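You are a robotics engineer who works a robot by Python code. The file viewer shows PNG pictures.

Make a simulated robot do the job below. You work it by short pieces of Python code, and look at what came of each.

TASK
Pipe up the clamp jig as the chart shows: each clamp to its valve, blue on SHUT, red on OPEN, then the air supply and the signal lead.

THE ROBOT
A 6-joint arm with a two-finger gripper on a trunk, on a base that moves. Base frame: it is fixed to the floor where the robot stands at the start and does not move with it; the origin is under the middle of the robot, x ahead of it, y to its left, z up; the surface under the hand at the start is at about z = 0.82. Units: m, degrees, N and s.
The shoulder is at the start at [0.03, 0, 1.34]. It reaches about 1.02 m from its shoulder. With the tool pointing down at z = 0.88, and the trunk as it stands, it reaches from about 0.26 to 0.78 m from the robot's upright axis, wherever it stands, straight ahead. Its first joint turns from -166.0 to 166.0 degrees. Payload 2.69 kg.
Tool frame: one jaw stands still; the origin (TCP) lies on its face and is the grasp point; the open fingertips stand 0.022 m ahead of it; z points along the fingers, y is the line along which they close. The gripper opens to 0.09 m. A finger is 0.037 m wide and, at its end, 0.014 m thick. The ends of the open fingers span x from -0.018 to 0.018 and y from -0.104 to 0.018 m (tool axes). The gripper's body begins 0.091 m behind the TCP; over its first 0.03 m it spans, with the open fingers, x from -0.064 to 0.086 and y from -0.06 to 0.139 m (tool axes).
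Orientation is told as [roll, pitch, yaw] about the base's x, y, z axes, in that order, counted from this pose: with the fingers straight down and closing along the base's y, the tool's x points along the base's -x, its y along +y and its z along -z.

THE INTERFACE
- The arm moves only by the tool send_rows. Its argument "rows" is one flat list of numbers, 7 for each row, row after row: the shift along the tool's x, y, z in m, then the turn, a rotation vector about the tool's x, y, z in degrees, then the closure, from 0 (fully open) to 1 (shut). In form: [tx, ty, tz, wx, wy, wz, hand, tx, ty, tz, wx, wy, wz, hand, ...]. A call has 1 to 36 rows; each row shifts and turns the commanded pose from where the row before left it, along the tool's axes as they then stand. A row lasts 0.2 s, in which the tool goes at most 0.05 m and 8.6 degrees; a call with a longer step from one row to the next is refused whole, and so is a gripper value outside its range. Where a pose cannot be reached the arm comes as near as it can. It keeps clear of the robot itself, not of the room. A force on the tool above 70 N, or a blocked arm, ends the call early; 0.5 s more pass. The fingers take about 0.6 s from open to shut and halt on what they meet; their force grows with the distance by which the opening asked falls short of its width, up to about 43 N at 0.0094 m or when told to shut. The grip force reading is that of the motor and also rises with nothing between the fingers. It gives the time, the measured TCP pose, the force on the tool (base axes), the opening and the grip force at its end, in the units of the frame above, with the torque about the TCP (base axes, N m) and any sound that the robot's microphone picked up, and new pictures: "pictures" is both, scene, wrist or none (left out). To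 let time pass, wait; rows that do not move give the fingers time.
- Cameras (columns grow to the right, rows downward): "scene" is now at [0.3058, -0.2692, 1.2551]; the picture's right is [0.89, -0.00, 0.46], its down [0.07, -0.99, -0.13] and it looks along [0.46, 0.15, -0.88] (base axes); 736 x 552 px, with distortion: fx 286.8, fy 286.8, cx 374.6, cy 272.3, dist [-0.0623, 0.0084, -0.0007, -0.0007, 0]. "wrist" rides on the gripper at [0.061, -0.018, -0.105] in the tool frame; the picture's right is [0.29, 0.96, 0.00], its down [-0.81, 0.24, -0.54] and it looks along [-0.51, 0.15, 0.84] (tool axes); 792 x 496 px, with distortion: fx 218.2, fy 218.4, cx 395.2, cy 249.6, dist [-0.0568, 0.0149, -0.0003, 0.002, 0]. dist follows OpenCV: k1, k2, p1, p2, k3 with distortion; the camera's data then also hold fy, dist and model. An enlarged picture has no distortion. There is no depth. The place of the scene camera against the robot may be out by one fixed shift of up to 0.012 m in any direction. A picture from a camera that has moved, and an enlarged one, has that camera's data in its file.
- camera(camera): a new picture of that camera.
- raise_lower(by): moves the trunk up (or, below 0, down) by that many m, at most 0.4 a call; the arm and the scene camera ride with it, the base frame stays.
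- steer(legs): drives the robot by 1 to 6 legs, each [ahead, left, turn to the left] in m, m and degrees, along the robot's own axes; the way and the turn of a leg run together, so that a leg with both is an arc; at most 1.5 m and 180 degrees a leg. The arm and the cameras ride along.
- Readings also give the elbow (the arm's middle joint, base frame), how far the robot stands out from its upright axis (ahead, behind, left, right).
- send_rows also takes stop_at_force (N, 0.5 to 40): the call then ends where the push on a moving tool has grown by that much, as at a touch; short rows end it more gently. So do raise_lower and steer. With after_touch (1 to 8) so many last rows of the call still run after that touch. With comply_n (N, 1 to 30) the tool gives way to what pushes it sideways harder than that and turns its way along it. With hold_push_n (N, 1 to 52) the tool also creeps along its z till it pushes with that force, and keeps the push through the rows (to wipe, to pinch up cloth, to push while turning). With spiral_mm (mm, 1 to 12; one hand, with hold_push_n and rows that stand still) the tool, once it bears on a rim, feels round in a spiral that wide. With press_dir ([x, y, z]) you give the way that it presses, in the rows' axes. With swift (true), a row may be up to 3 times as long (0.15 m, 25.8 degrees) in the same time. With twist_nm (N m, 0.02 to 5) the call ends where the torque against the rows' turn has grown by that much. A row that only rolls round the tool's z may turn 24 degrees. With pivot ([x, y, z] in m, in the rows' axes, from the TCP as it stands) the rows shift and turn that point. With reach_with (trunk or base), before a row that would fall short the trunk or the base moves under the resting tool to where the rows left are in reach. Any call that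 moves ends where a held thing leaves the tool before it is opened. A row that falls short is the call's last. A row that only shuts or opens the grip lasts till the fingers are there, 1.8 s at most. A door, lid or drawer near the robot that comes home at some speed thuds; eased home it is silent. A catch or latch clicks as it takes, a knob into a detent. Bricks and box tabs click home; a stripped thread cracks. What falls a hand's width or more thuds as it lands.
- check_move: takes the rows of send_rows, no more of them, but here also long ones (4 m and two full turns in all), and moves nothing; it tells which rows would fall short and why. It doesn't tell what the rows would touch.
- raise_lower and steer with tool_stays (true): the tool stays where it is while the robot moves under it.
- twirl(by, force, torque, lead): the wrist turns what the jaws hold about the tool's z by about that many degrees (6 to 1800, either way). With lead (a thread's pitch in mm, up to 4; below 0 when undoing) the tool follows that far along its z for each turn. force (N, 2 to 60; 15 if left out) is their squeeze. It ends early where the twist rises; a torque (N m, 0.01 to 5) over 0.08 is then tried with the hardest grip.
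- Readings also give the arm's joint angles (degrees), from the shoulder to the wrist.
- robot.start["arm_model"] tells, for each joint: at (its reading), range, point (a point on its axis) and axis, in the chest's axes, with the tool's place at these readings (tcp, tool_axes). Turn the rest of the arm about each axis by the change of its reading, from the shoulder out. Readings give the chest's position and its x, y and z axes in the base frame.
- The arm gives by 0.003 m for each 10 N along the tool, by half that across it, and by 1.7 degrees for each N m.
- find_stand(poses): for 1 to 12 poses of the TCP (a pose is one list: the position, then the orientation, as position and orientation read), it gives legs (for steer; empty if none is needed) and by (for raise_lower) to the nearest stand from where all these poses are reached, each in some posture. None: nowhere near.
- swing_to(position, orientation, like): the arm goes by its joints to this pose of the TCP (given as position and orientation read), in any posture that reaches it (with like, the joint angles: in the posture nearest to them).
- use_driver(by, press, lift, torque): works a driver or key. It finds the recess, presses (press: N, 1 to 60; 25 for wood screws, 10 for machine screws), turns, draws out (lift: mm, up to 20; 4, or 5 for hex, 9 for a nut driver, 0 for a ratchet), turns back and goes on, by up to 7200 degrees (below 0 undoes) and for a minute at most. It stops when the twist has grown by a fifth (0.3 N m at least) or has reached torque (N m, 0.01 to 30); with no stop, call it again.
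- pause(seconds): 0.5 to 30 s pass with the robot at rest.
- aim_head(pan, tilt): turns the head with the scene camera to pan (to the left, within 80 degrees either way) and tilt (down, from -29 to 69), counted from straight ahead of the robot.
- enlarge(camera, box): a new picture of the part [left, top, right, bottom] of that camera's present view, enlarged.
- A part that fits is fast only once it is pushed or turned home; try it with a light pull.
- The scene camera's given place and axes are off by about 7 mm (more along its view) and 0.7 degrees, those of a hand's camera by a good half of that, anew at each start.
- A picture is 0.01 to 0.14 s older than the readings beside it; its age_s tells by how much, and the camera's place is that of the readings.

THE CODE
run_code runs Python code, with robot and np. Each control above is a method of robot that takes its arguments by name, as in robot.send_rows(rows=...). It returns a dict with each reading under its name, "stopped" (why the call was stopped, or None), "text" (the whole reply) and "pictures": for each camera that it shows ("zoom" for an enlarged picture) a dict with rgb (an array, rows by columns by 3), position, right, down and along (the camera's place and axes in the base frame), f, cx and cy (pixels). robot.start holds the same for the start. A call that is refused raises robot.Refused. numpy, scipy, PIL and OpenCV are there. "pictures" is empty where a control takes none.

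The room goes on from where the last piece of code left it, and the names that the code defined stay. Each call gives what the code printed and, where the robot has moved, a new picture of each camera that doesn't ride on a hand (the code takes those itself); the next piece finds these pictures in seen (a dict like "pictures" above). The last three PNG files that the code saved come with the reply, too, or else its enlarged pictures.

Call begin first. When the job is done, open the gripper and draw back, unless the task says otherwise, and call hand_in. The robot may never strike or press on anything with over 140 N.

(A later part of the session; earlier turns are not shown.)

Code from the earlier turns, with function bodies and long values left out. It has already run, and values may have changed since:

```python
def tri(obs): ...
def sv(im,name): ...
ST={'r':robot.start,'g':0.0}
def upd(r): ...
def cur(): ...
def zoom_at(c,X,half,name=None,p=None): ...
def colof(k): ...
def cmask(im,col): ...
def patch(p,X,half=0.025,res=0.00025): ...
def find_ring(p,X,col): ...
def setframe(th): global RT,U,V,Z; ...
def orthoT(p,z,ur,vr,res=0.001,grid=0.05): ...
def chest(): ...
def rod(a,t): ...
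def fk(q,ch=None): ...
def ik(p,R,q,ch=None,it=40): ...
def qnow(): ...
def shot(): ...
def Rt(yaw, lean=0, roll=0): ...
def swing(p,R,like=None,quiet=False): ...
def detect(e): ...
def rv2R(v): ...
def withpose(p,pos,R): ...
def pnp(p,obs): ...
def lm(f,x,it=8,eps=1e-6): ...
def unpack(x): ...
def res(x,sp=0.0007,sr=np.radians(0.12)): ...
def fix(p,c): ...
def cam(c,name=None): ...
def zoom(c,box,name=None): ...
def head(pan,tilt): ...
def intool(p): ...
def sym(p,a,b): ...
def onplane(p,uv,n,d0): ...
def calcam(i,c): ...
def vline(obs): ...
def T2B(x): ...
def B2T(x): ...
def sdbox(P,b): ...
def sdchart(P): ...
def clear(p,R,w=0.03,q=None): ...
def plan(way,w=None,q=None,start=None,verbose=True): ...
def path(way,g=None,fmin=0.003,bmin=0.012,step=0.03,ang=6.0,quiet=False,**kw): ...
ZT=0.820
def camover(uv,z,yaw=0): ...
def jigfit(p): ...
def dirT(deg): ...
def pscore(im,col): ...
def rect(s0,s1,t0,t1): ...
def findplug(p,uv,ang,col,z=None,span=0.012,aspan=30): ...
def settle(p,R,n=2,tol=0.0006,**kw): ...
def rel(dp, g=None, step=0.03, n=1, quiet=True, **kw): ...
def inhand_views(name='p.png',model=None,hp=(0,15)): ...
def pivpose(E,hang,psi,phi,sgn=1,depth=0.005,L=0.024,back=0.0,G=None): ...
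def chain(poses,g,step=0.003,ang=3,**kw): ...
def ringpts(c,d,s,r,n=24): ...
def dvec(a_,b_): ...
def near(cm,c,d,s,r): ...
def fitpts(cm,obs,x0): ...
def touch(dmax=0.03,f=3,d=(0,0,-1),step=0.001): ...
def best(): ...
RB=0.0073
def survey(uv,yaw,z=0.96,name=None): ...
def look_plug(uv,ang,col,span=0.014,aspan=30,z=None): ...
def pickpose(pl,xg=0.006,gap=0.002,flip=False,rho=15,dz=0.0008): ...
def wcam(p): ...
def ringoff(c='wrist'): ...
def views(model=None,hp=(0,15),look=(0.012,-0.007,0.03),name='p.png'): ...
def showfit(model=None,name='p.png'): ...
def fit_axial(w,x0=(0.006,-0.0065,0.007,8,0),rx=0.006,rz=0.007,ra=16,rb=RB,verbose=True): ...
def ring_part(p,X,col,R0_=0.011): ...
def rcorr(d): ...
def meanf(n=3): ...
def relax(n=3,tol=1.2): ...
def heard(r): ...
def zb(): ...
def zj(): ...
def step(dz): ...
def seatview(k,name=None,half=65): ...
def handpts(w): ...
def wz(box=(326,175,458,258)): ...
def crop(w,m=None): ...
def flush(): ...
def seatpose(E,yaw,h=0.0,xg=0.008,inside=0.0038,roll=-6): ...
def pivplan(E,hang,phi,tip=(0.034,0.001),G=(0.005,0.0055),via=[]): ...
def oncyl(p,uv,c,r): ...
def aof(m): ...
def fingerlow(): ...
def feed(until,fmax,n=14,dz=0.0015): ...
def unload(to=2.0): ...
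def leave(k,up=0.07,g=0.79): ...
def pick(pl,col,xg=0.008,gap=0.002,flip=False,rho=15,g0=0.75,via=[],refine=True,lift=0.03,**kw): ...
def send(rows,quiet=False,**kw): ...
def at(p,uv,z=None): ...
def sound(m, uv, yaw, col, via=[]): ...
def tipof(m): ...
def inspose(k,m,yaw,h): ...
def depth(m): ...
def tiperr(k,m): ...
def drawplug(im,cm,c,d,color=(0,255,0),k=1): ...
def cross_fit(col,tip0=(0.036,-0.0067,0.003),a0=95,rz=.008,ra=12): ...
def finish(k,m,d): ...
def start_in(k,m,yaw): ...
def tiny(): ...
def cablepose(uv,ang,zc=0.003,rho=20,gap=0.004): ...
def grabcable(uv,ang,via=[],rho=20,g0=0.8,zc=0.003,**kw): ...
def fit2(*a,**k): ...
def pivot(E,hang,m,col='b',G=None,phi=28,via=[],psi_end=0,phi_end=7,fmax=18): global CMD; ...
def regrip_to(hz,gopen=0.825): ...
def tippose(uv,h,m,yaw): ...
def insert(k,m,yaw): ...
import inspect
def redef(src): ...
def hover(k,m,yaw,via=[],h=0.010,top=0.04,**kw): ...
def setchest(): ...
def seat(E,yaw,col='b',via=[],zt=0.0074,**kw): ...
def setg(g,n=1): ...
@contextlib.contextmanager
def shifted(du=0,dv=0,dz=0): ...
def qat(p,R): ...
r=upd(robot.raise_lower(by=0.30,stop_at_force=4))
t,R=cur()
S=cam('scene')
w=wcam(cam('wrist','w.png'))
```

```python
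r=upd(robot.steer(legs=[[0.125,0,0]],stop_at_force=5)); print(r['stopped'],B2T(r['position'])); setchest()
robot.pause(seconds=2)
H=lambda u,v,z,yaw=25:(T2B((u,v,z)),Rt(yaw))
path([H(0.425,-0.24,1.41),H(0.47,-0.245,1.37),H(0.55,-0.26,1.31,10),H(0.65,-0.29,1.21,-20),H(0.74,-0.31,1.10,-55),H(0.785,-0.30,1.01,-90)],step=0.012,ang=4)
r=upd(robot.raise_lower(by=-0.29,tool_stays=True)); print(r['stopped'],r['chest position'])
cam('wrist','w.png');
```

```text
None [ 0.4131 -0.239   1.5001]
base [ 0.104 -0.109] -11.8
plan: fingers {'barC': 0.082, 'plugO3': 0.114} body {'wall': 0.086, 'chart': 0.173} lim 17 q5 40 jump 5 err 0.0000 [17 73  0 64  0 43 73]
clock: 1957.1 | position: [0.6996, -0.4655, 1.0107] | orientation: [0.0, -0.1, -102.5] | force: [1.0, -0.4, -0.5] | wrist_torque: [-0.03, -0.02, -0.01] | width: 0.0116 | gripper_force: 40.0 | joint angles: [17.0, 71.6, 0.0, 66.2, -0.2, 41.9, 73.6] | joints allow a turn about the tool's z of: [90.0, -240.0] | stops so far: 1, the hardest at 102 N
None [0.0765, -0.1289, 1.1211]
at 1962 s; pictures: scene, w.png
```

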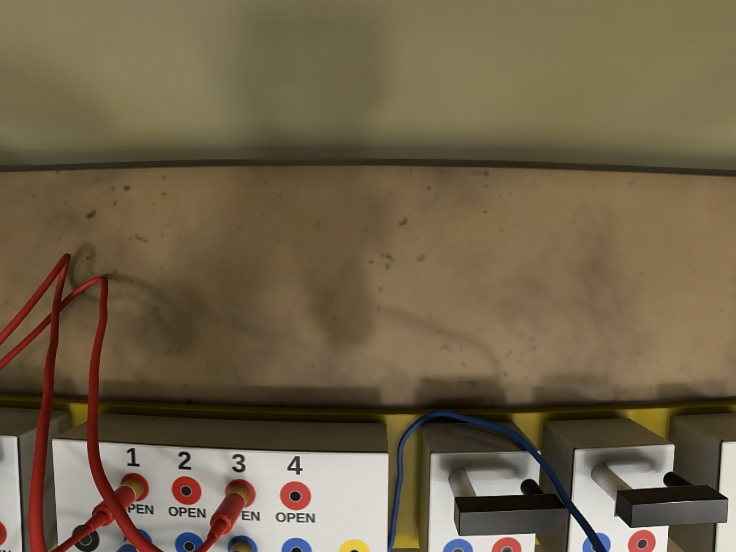

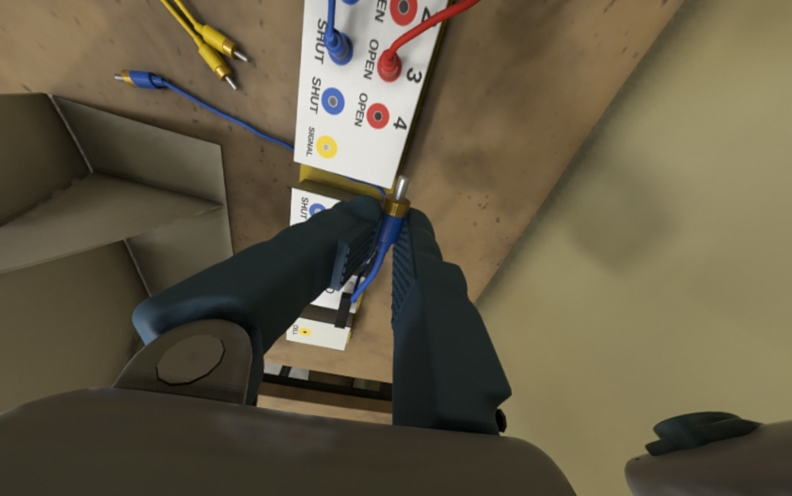

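```python
w=wcam(cam('wrist')); a=at(w,(143,79)); b=at(w,(118,76)); print(a,b,np.degrees(np.arctan2(*(b-a)[::-1])))
m=cross_fit('b',tip0=(0.035,-0.0067,0.008),a0=105,rz=0.008,ra=16); flush()
pl=dict(uv=a,ang=np.degrees(np.arctan2(*(b-a)[::-1])))
for rho in (0,5):
    p,R=pickpose(pl,0.009,0.0015,False,rho); s=plan([(T2B((0.55,-0.15,1.15)),R),(p+[0,0,0.12],R),(p,R)],w=0.0225); print('  chart %.3f'%s['chart'])
```

```text
[ 0.4909 -0.283 ] [ 0.4666 -0.2883] -167.61082066343516
in hand: middle [ 9.7 -6.6 14.2] a 93.2 b 0.1 tip [35.7 -6.6 12.7] score 0.86
plan: fingers {'chart': -0.012, 'table': 0.0} body {'chart': -0.01, 'table': 0.067} lim 17 q5 16 jump 5 err 0.0000 [ 25  35   0 130   0  16 -37]
  chart -0.012
plan: fingers {'chart': -0.02, 'table': 0.001} body {'chart': -0.025, 'table': 0.077} lim 19 q5 20 jump 5 err 0.0000 [ 28  36   0 127  11  20 -50]
  chart -0.025
at 1965 s; pictures: scene, p.png
```

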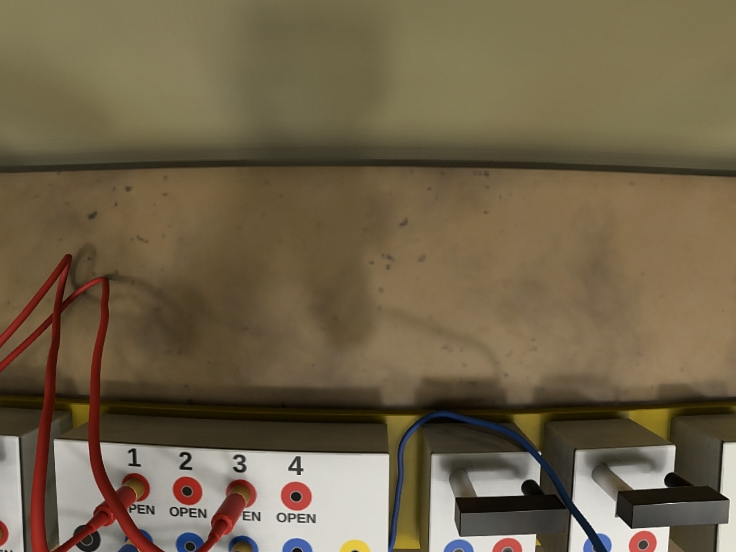

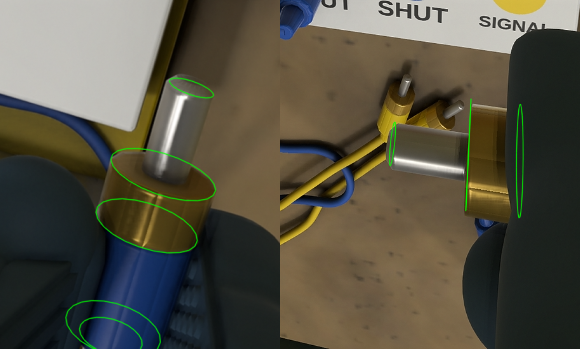

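```python
path([H(0.845,-0.325,1.03,-90)],step=0.012)
r=upd(robot.raise_lower(by=0.29,stop_at_force=4)); print(r['stopped'],B2T(r['position']),r['force'])
cam('wrist','w.png');
```

```text
plan: fingers {'barC': 0.087, 'Vb': 0.121} body {'wall': 0.026, 'chart': 0.157} lim 34 q5 68 jump 7 err 0.0000 [18 60  0 39  0 81 73]
clock: 1966.8 | position: [0.7505, -0.5034, 1.0301] | orientation: [0.0, -0.1, -103.0] | force: [-0.3, 0.8, 0.0] | wrist_torque: [-0.01, 0.02, 0.02] | width: 0.0116 | gripper_force: 40.3 | joint angles: [17.6, 58.8, 0.0, 41.4, -0.1, 79.6, 73.4] | joints allow a turn about the tool's z of: [90.0, -240.0] | stops so far: 1, the hardest at 102 N
None [ 0.8448 -0.326   1.3197] [0.7, 0.3, 0.6]
at 1985 s; pictures: scene, w.png
```

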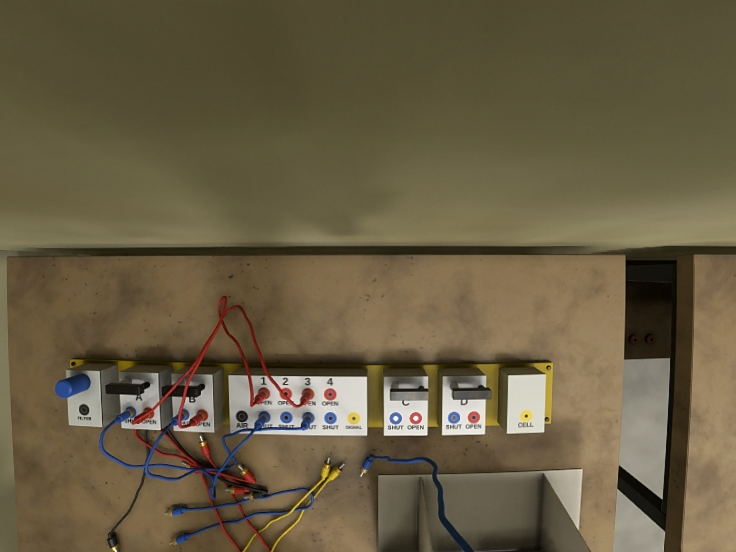

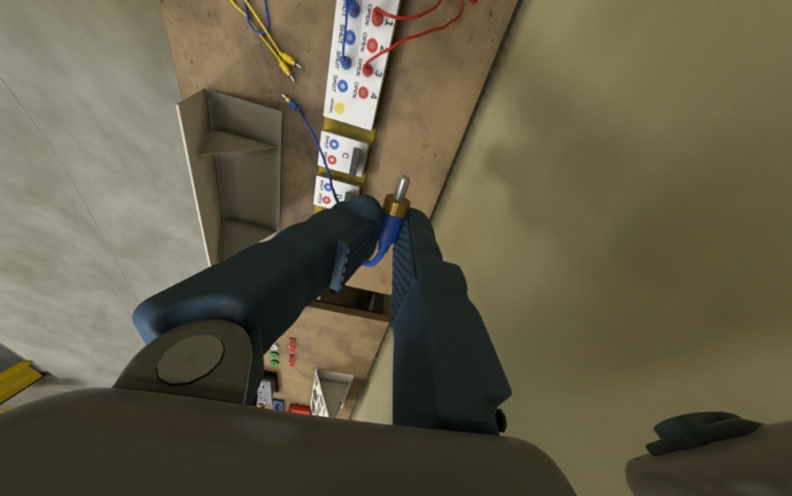

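```python
HR=lambda u,v,z,yaw,roll:(T2B((u,v,z)),Rt(yaw,0,roll))
path([HR(0.70,-0.30,1.37,-90,15),HR(0.61,-0.28,1.42,-90,25),HR(0.61,-0.28,1.57,-90,30)],step=0.012,ang=4)
robot.pause(seconds=1.5)
path([HR(0.85,-0.30,1.57,-90,45)],step=0.01,ang=3)
r=upd(robot.steer(legs=[[0,-0.28,0]],stop_at_force=5)); print(r['stopped'],B2T(r['position'])); setchest()
robot.pause(seconds=2)
cam('wrist','w.png');
```

```text
plan: fingers {'wall': 0.159, 'chart': 0.3} body {'wall': 0.043, 'chart': 0.376} lim 29 q5 35 jump 7 err 0.0000 [ 27  -2   0 104  16  51  57]
clock: 1992.9 | position: [0.5342, -0.4087, 1.5698] | orientation: [29.9, 0.1, -102.9] | force: [0.4, 0.6, -0.8] | wrist_torque: [0.02, -0.01, 0.03] | width: 0.0116 | gripper_force: 40.1 | joint angles: [26.1, -2.1, 0.0, 104.1, 15.8, 51.6, 57.8] | joints allow a turn about the tool's z of: [110.0, -230.0] | stops so far: 1, the hardest at 102 N
plan: fingers {'wall': 0.149, 'chart': 0.471} body {'wall': 0.115, 'chart': 0.54} lim 45 q5 39 jump 2 err 0.0000 [20 25  0 74 22 39 59]
clock: 1999.7 | position: [0.7609, -0.4778, 1.5704] | orientation: [44.9, -0.1, -102.8] | force: [-0.1, -0.4, 0.5] | wrist_torque: [0.01, 0.01, 0.0] | width: 0.0116 | gripper_force: 40.0 | joint angles: [19.8, 24.0, 0.0, 75.6, 21.5, 38.8, 59.1] | joints allow a turn about the tool's z of: [110.0, -230.0] | stops so far: 1, the hardest at 102 N
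None [ 0.8505 -0.5818  1.5716]
base [ 0.103 -0.391] -12.0
at 2008 s; pictures: scene, w.png
```

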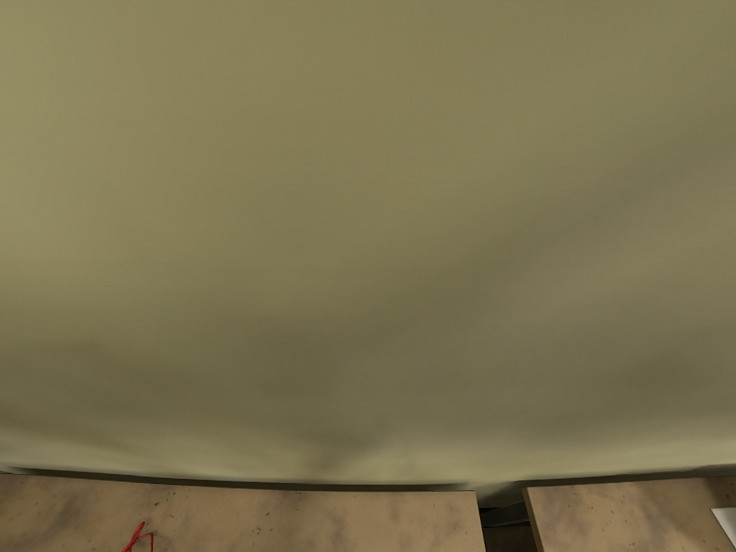

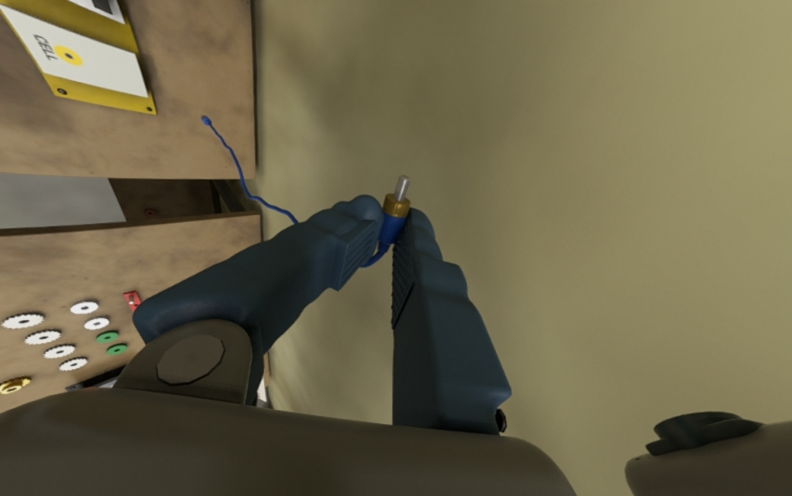

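```python
w=wcam(cam('wrist')); a=at(w,(206,121),1.012); print(a)
hd=B2T(cur()[0])[:2]+np.array([0.87,-0.58])-a; print(hd)
path([HR(hd[0],hd[1],1.54,-90,42)],step=0.008,ang=3)
r=upd(robot.raise_lower(by=-0.125,stop_at_force=4)); print(B2T(r['position']))
path([HR(hd[0],hd[1]+0.05,1.37,-90,35),HR(hd[0],hd[1]+0.14,1.28,-90,25),HR(hd[0]-0.02,hd[1]+0.24,1.16,-90,10),HR(0.80,-0.26,1.02,-90,0)],step=0.012,ang=4)
r=upd(robot.raise_lower(by=-0.16,tool_stays=True)); print(r['stopped'],r['chest position'])
cam('wrist','w.png');
```

```text
[ 0.8554 -0.6374]
[ 0.8651 -0.5244]
plan: fingers {'wall': 0.134, 'chart': 0.519} body {'wall': 0.093, 'chart': 0.536} lim 71 q5 38 jump 2 err 0.0000 [14 26  0 76 15 38 69]
clock: 2010.4 | position: [0.7281, -0.7013, 1.5395] | orientation: [42.1, 0.0, -102.7] | force: [0.2, 0.3, -0.6] | wrist_torque: [0.0, 0.01, -0.01] | width: 0.0116 | gripper_force: 39.5 | joint angles: [13.6, 25.4, 0.0, 76.9, 14.6, 37.0, 68.5] | joints allow a turn about the tool's z of: [100.0, -240.0] | stops so far: 1, the hardest at 102 N
[ 0.8644 -0.5248  1.4142]
plan: fingers {'plugO3': 0.107, 'barC': 0.114} body {'wall': 0.05, 'barC': 0.202} lim 60 q5 38 jump 2 err 0.0000 [-10  58   0  72   0  50 101]
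clock: 2029.2 | position: [0.7245, -0.4306, 1.0189] | orientation: [-0.2, -0.2, -102.8] | force: [-0.4, 0.7, -0.9] | wrist_torque: [0.0, -0.01, 0.02] | width: 0.0116 | gripper_force: 39.9 | joint angles: [-10.5, 57.5, 0.0, 72.2, -0.2, 50.2, 101.4] | joints allow a turn about the tool's z of: [70.0, -270.0] | stops so far: 1, the hardest at 102 N
None [0.017, -0.4039, 1.1253]
at 2032 s; pictures: scene, w.png
```

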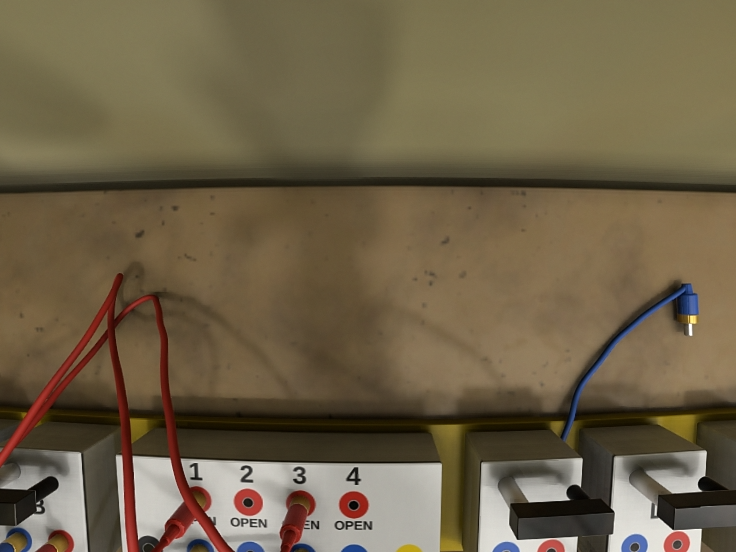

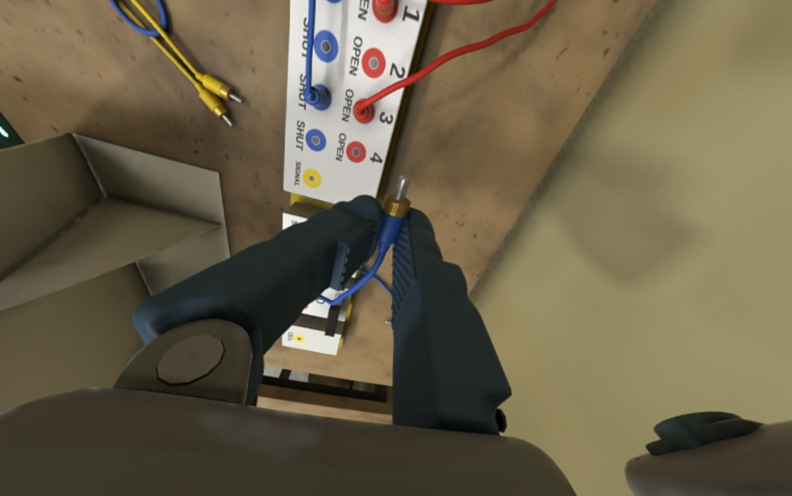

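```python
head(-30,30); cam('scene','s.png'); head(0,0); zoom('wrist',[250,200,450,380],'w.png');
```

```text
at 2035 s; pictures: scene, s.png, w.png
```

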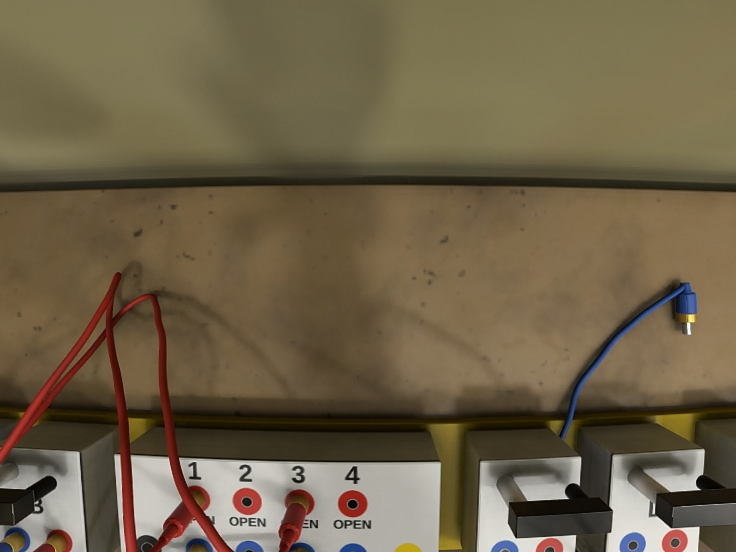

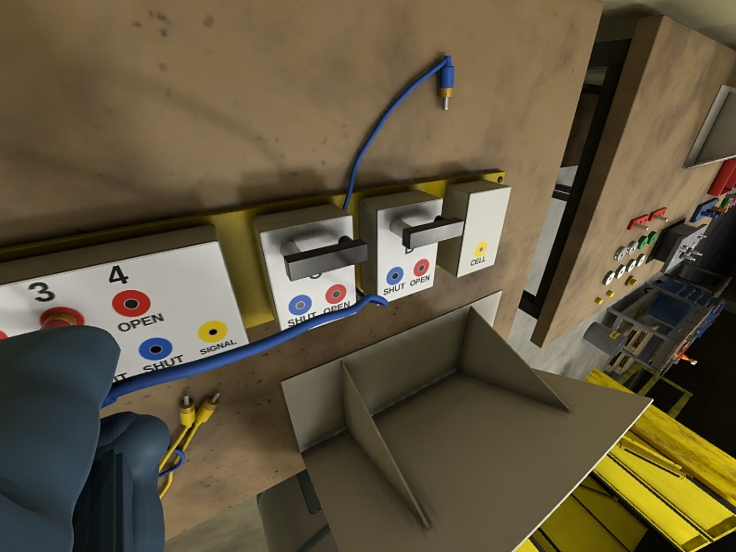

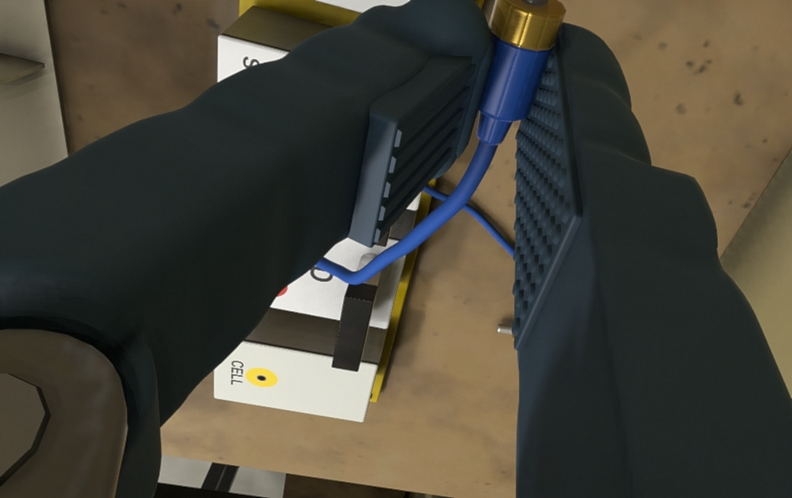

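```python
path([HR(0.80,-0.36,1.14,-90,15),HR(0.82,-0.38,1.26,-90,25),(T2B((0.82,-0.34,1.22)),Rt(-20,15)),(T2B((0.84,-0.27,1.10)),Rt(0,10)),(T2B((0.83,-0.27,0.98)),Rt(0,5))],step=0.012,ang=4)
cam('wrist','w.png');
```

```text
plan: fingers {'barC': 0.084, 'Vb': 0.092} body {'wall': 0.074, 'plugO1': 0.133} lim 43 q5 56 jump 5 err 0.0000 [-9 50  0 68 -1 57 10]
clock: 2049.5 | position: [0.749, -0.4442, 0.9793] | orientation: [0.1, -5.0, -12.7] | force: [0.4, 0.1, -0.3] | wrist_torque: [-0.02, 0.0, 0.0] | width: 0.0116 | gripper_force: 39.8 | joint angles: [-9.6, 49.2, 0.0, 68.8, -0.9, 56.7, 10.6] | joints allow a turn about the tool's z of: [160.0, -180.0] | stops so far: 1, the hardest at 102 N
at 2050 s; pictures: scene, w.png
```

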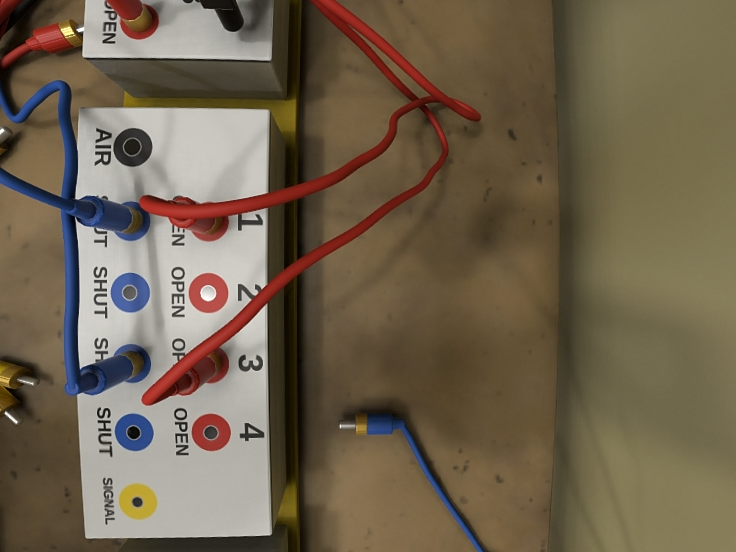

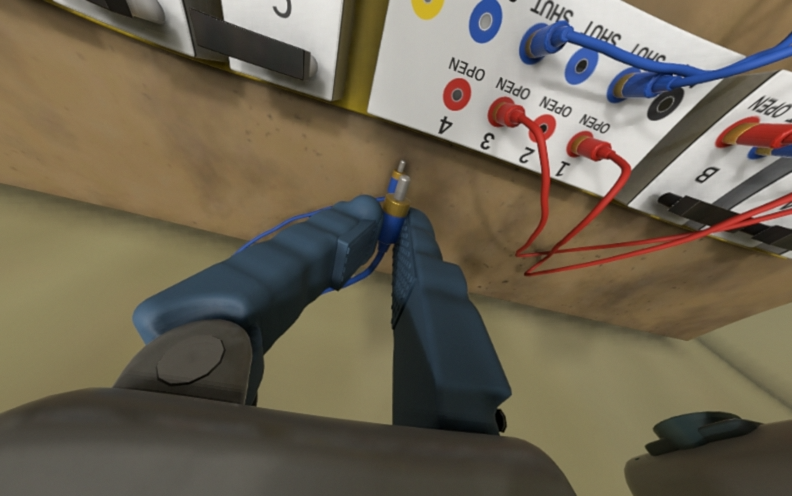

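```python
p,Rs=seatpose((0.7825,-0.278),-90,0.008,xg=0.0097,roll=-2)
path([(T2B((0.82,-0.275,0.95)),Rt(-45)),(T2B((0.81,-0.285,0.935)),Rt(-90)),(p+[0,0,0.025],Rs)],step=0.012,ang=4)
cam('wrist','w.png');
```

```text
plan: fingers {'Vb': 0.033, 'barC': 0.041} body {'wall': 0.06, 'barC': 0.105} lim 54 q5 56 jump 5 err 0.0001 [-8 51  0 74  1 56 98]
clock: 2055.7 | position: [0.7051, -0.4545, 0.928] | orientation: [-1.9, 0.0, -102.8] | force: [-0.6, -0.2, 0.5] | wrist_torque: [0.04, 0.01, 0.03] | width: 0.0116 | gripper_force: 39.4 | joint angles: [-8.2, 50.7, 0.0, 74.6, 0.2, 56.5, 98.6] | joints allow a turn about the tool's z of: [70.0, -270.0] | stops so far: 1, the hardest at 102 N
at 2056 s; pictures: scene, w.png
```

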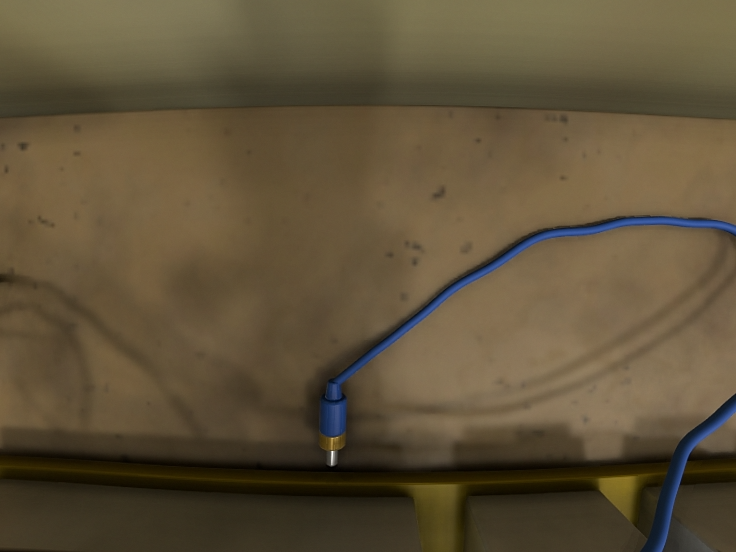

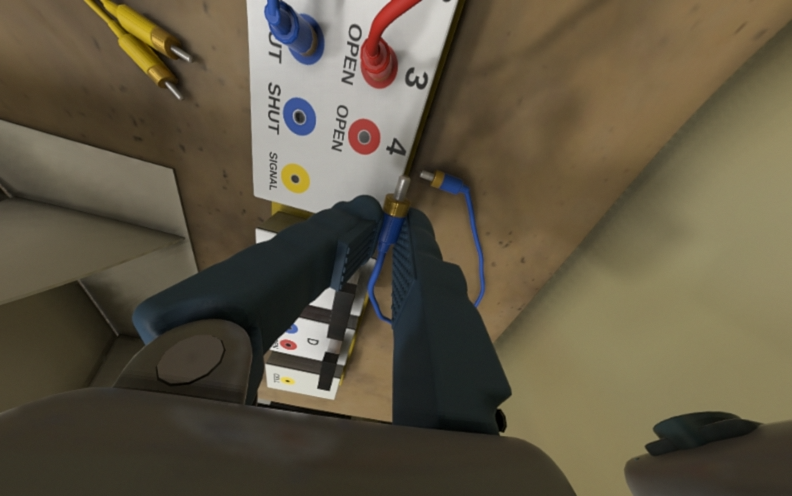

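```python
src=inspect.getsource(seat).replace("zt=0.0074,**kw","zt=0.0074,top=0.04,**kw").replace("path(via+[(p+[0,0,0.04],R),(p+[0,0,0.008],R)]","path(via+([(p+[0,0,top],R),(p+[0,0,0.008],R)] if top else [(p+[0,0,0.003],R)])")
redef(src)
path([(p+0.035*U+[0,0,0.025],Rs),(p+0.035*U+[0,0,0.003],Rs),(p+[0,0,0.003],Rs)],step=0.008,fmin=0.001)
cam('wrist','w.png');
```

```text
plan: fingers {'Vb': 0.012, 'barC': 0.038} body {'wall': 0.044, 'barC': 0.083} lim 53 q5 54 jump 4 err 0.0001 [-8 53  0 75  1 54 98]
clock: 2058.8 | position: [0.7033, -0.4549, 0.9031] | orientation: [-1.9, 0.0, -102.8] | force: [0.6, -0.8, -0.3] | wrist_torque: [-0.05, 0.01, 0.04] | width: 0.0116 | gripper_force: 39.7 | joint angles: [-8.2, 52.4, 0.0, 75.3, 0.2, 54.0, 98.7] | joints allow a turn about the tool's z of: [70.0, -270.0] | stops so far: 1, the hardest at 102 N
at 2059 s; pictures: scene, w.png
```

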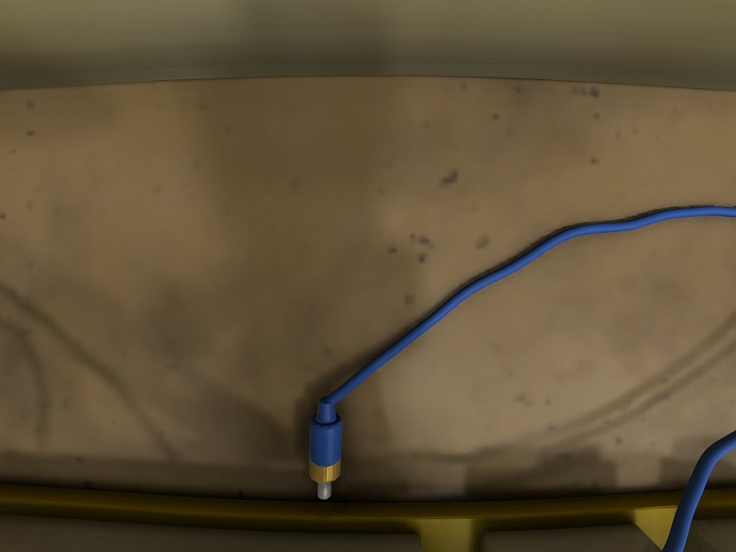

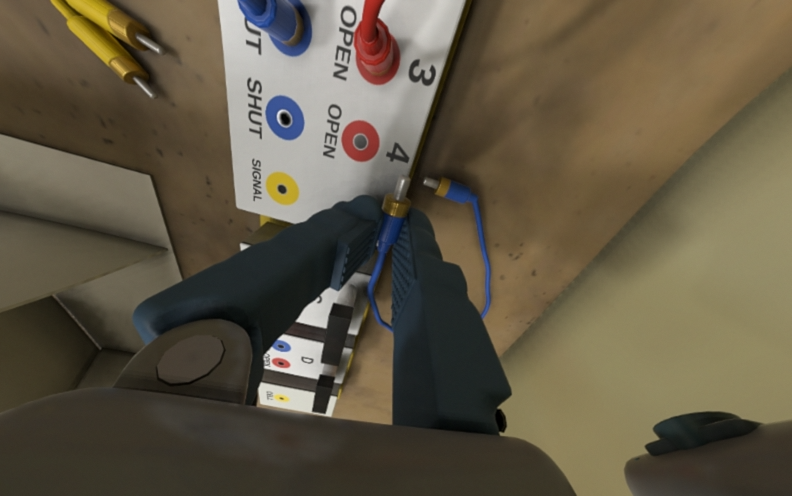

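```python
m=seat((0.7825,-0.278),-90,'b',top=0,xg=0.0097,roll=-2)
head(-50,0); t,R=cur()
m=pivot((0.7825,-0.272),180,m,'b',phi=27,via=[(t+0.025*U+[0,0,0.02],R)])
m=sound(m,(0.760,-0.285),0,'b'); head(0,0); flush(); cam('wrist','w.png');
```

```text
plan: fingers {'Vb': -0.0, 'plate': 0.032} body {'barC': 0.065, 'plugO3': 0.071} lim 62 q5 53 jump 1 err 0.0000 [-8 54  0 75  1 53 98]
seat: contact at plug depth 13.1 mm side err [-0.2  0.2]
[g1.000 zc 13.1 F 1 w 11.6 N 40] [g1.000 zc 13.2 F 3 w 11.6 N 39] [g1.000 zc 13.1 F 7 w 11.6 N 40] [g0.866 zc 9.1 F -0 w 14.2 N 7] [g0.866 zc 6.7 F 3 w 14.2 N 7]
width 0.0134 40.2
in hand: middle [ 9.  -6.6  9.6] a 94.1 b 0.1 tip [34.9 -6.6  7.7] score 0.82
plan: fingers {'Vb': 0.005, 'barC': 0.028} body {'plugO3': 0.047, 'plugS3': 0.049} lim 46 q5 11 jump 13 err 0.0001 [-10  49   0  83  -2  41  12]
pivot: psi0 60 start err [-0.8 -0.1 -0.3] face met -0.5 mm late 
force 8.3 [8.2, -1.4, 1.9] 0.0136 19.0
  mid err [ 2.4 -0.1  1. ]
force 3.5 [3.3, -1.5, 1.2] 0.0136 18.2
in hand: middle [-0.8 -6.9 17. ] a 17.4 b -0.8 tip [ 7.  -7.2 41.8] score 0.69
0.0136 18.8
tip depth by touch 41.1 finger over box 15.9
in hand: middle [-0.6 -6.8 16.1] a 16.5 b -0.5 tip [ 6.8 -7.  41.1] score 0.64
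at 2107 s; pictures: scene, p.png, w.png
```

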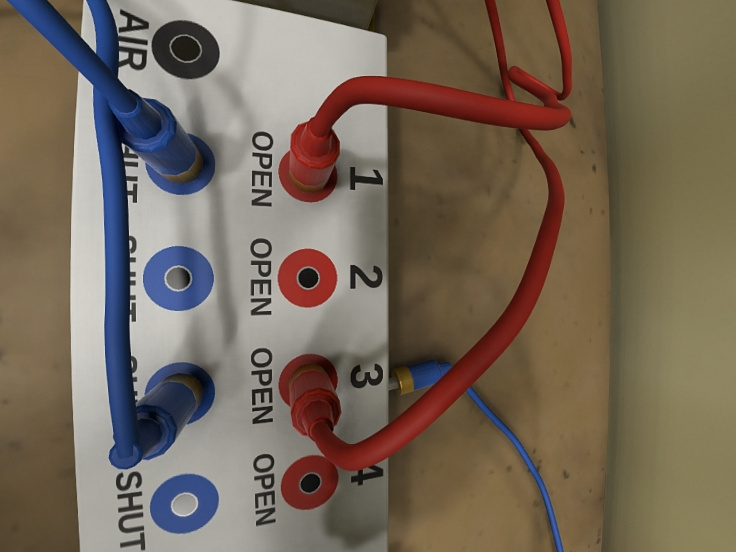

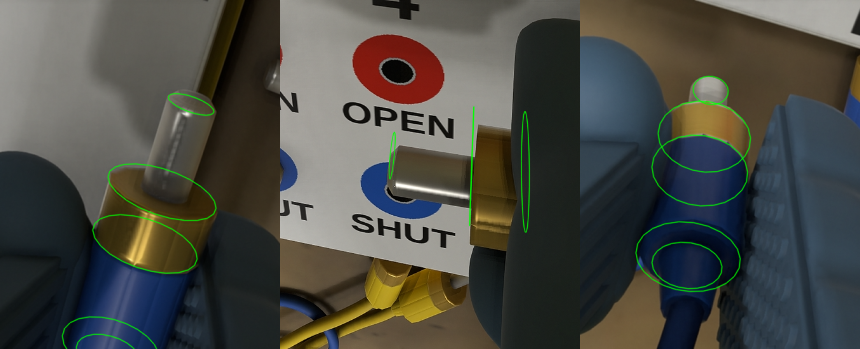

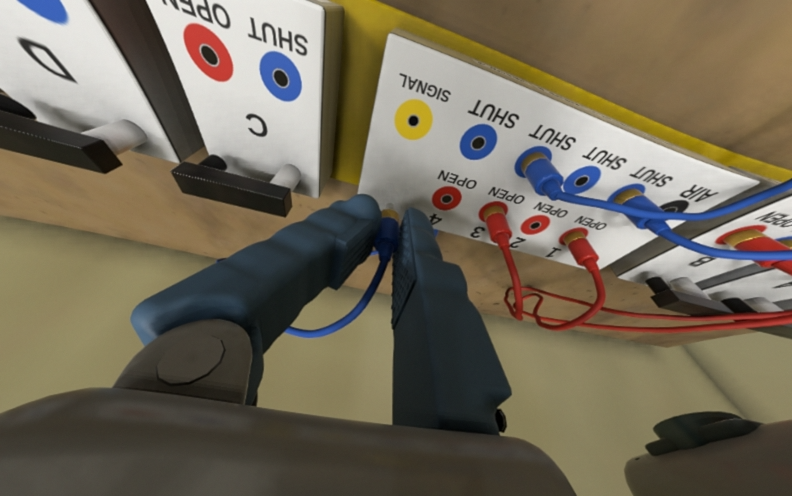

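```python
t,R=cur()
path([(t+[0,0,0.07],R),HR(0.82,-0.40,1.08,-50,10),HR(0.85,-0.58,1.18,-90,30),HR(0.87,-0.72,1.25,-90,42)],step=0.015,ang=4)
path([HR(0.80,-0.55,1.22,-90,25),tippose((0.70,-0.38),0.27,m,-90)],step=0.015,ang=4)
cam('wrist','w.png');
```

```text
plan: fingers {'barC': 0.043, 'Vb': 0.044} body {'chart': 0.078, 'wall': 0.081} lim 46 q5 24 jump 3 err 0.0000 [31 40  0 55 26 51 50]
clock: 2117.1 | position: [0.6937, -0.8941, 1.2517] | orientation: [42.4, 0.2, -102.6] | force: [0.0, 0.9, 1.0] | wrist_torque: [0.02, -0.03, 0.03] | width: 0.013 | gripper_force: 42.5 | joint angles: [30.2, 39.3, 0.0, 54.2, 25.6, 50.9, 50.3] | joints allow a turn about the tool's z of: [120.0, -220.0] | stops so far: 1, the hardest at 102 N
plan: fingers {'wall': 0.132, 'chart': 0.156} body {'wall': 0.088, 'chart': 0.216} lim 39 q5 51 jump 3 err 0.0000 [ -8  25   0  81 -17  76 103]
clock: 2123.8 | position: [0.6048, -0.5212, 1.181] | orientation: [0.5, -16.8, -102.4] | force: [-0.2, -0.2, -0.8] | wrist_torque: [0.02, -0.01, 0.01] | width: 0.0126 | gripper_force: 43.2 | joint angles: [-7.7, 24.2, 0.0, 82.3, -17.2, 75.9, 102.6] | joints allow a turn about the tool's z of: [70.0, -270.0] | stops so far: 1, the hardest at 102 N
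at 2124 s; pictures: scene, w.png
```

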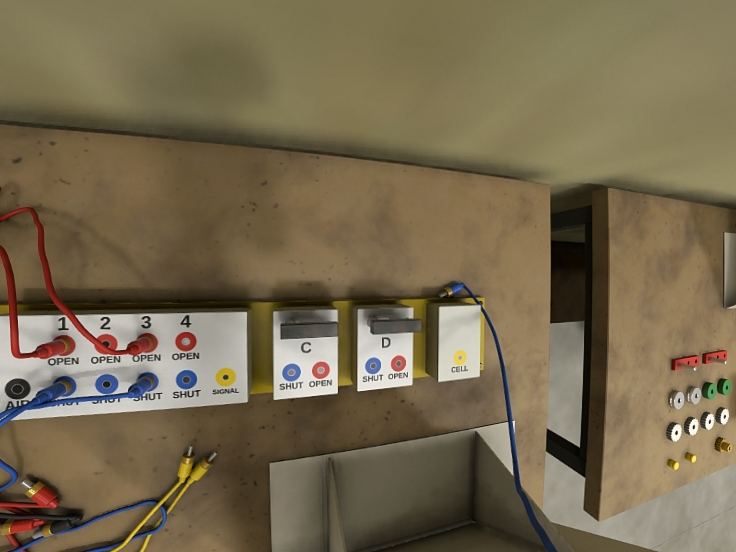

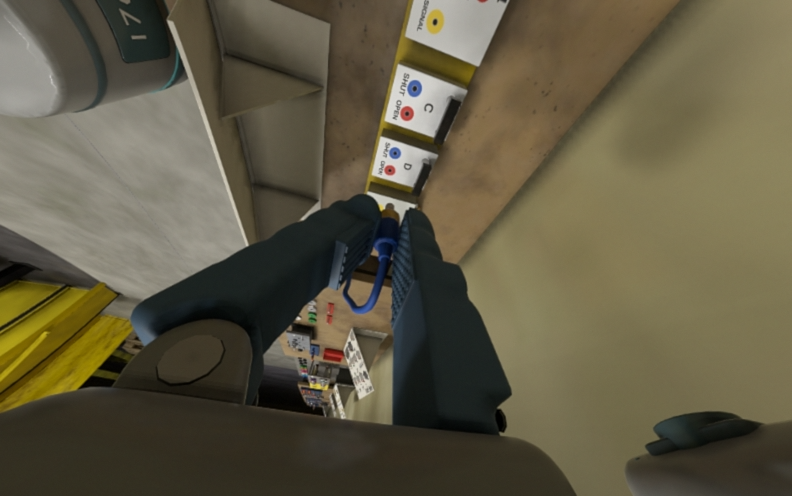

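```python
w=wz((326,185,458,268)); m2=fit2(w,(0.008,-0.0067,0.042),20,rx=.008,rz=.005,ra=16); sv(np.hstack([crop(w),crop(w,m2)]),'p.png'); print(ST['r']['width'])
```

```text
in hand: middle [-0.6 -6.5 16.7] a 16.3 b -1.5 tip [ 6.7 -7.2 41.6] score 0.78
0.0126
at 2124 s; pictures: p.png
```

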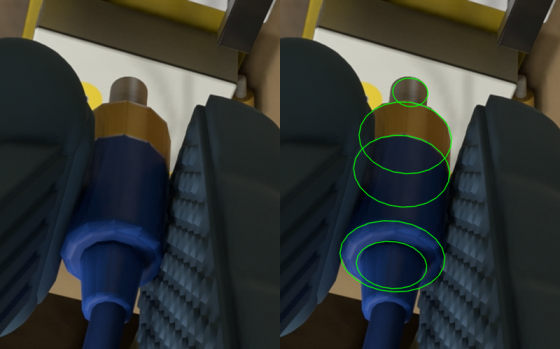

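```python
m=m2
m,e=hover('CS',m,-90,via=[tippose((0.71,-0.365),0.15,m,-90)]); flush(); cam('wrist','w.png');
```

```text
plan: fingers {'Cb': 0.011, 'barC': 0.027} body {'barC': 0.053, 'plugS3': 0.082} lim 51 q5 44 jump 1 err 0.0001 [ -9  43   0  96 -24  44 117]
in hand: middle [-0.9 -6.8 16.8] a 17.6 b -0.7 tip [ 6.9 -7.1 41.6] score 0.75
to socket (u,v,z) mm [  0.5   0.1 -11.9] r 11.0 n 64
at 2129 s; pictures: scene, p.png, w.png
```

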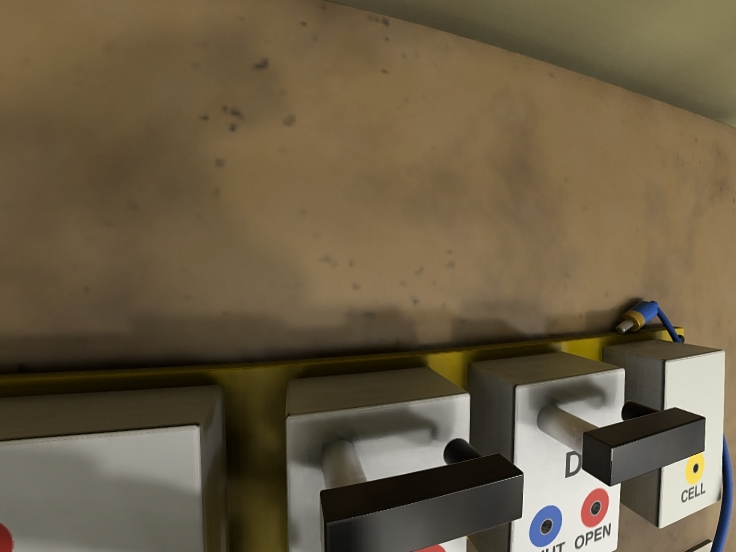

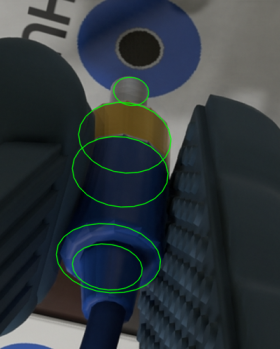

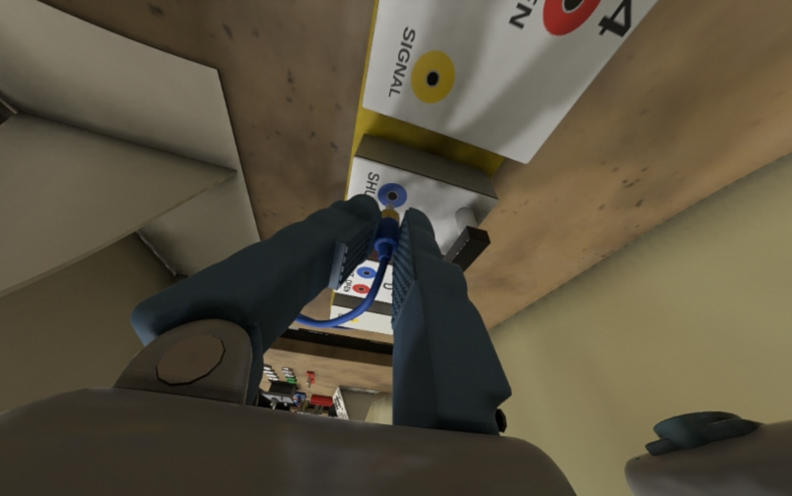

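```python
insert('CS',m,-90); flush()
```

```text
to socket (u,v,z) mm [-0.3  0.  -4.9] r 10.9 n 49
to socket (u,v,z) mm [-0.3  0.2 -2.5] r 11.0 n 45
42.2:-0(0) 42.1:-0(0) 40.0:-0(1) 37.6:1(2) 39.4:2(0) 38.2:3(1) 35.9:3(1) 35.3:3(2) 33.9:6(2) 33.6:8(1) 33.2:10(1) 32.2:12(1) 28.9:9(2)* 29.4:12(1) 29.4:15(1) ['heard: snap']
depth 12.5 finger over box 3.8
regrip at 29.9 0.0129
29.9:3(3) 29.9:8(0) 29.9:11(1) 29.9:14(2) 29.9:16(1) 30.2:20(1) []
30.2:25(2) []
finger over box 4.7
CS snap
at 2168 s; pictures: scene, p.png
```

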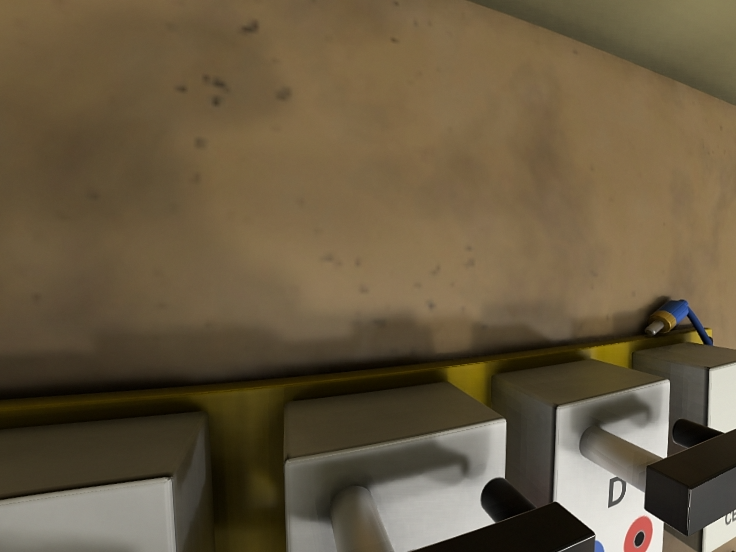

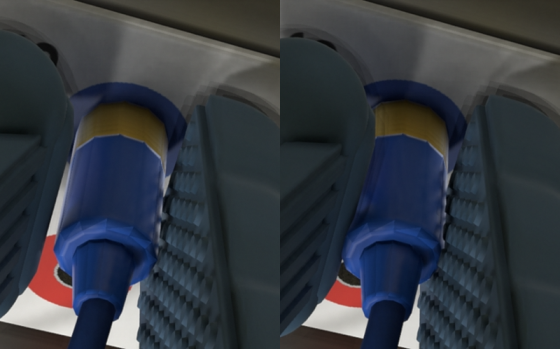

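```python
leave('CS',up=0.13)
p,R=camover((0.83,-0.62),1.0,-90); path([(p+[0,0,0.04],R),(p,R)],step=0.02,ang=5)
S=cam('scene'); sv(orthoT(S,ZT+RB,(0.6,0.95),(-0.8,-0.4),0.0005),'p.png')
```

```text
force [0.2, 0.3, -0.1]
plan: fingers {'barC': 0.096, 'chart': 0.098} body {'chart': 0.105, 'wall': 0.158} lim 54 q5 55 jump 3 err 0.0000 [22 40  0 83  0 56 68]
clock: 2176.8 | position: [0.5602, -0.7603, 1.0031] | orientation: [-0.2, -0.1, -102.7] | force: [-0.3, -0.3, -0.5] | wrist_torque: [0.0, -0.01, -0.02] | width: 0.0191 | gripper_force: 0.0 | joint angles: [21.9, 39.1, 0.0, 84.4, -0.2, 56.5, 68.7] | joints allow a turn about the tool's z of: [100.0, -240.0] | stops so far: 1, the hardest at 102 N
at 2177 s; pictures: scene, p.png
```

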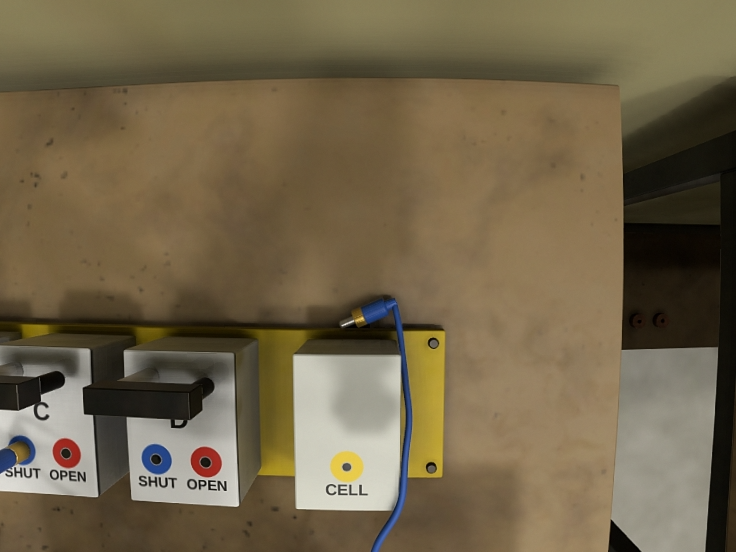

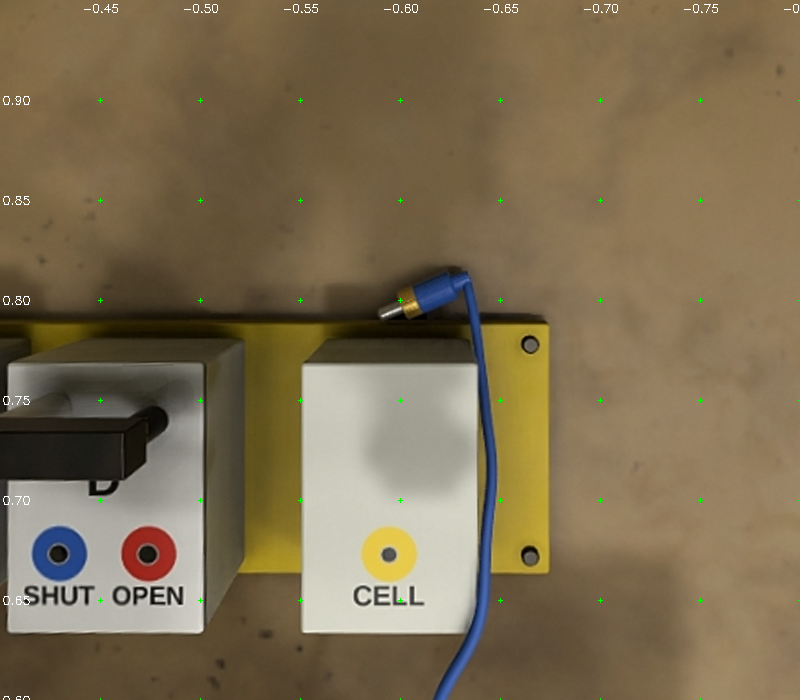

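```python
head(0,20); S=cam('scene','s.png'); w=wcam(cam('wrist','w.png')); head(0,0);
```

```text
at 2179 s; pictures: scene, s.png, w.png
```

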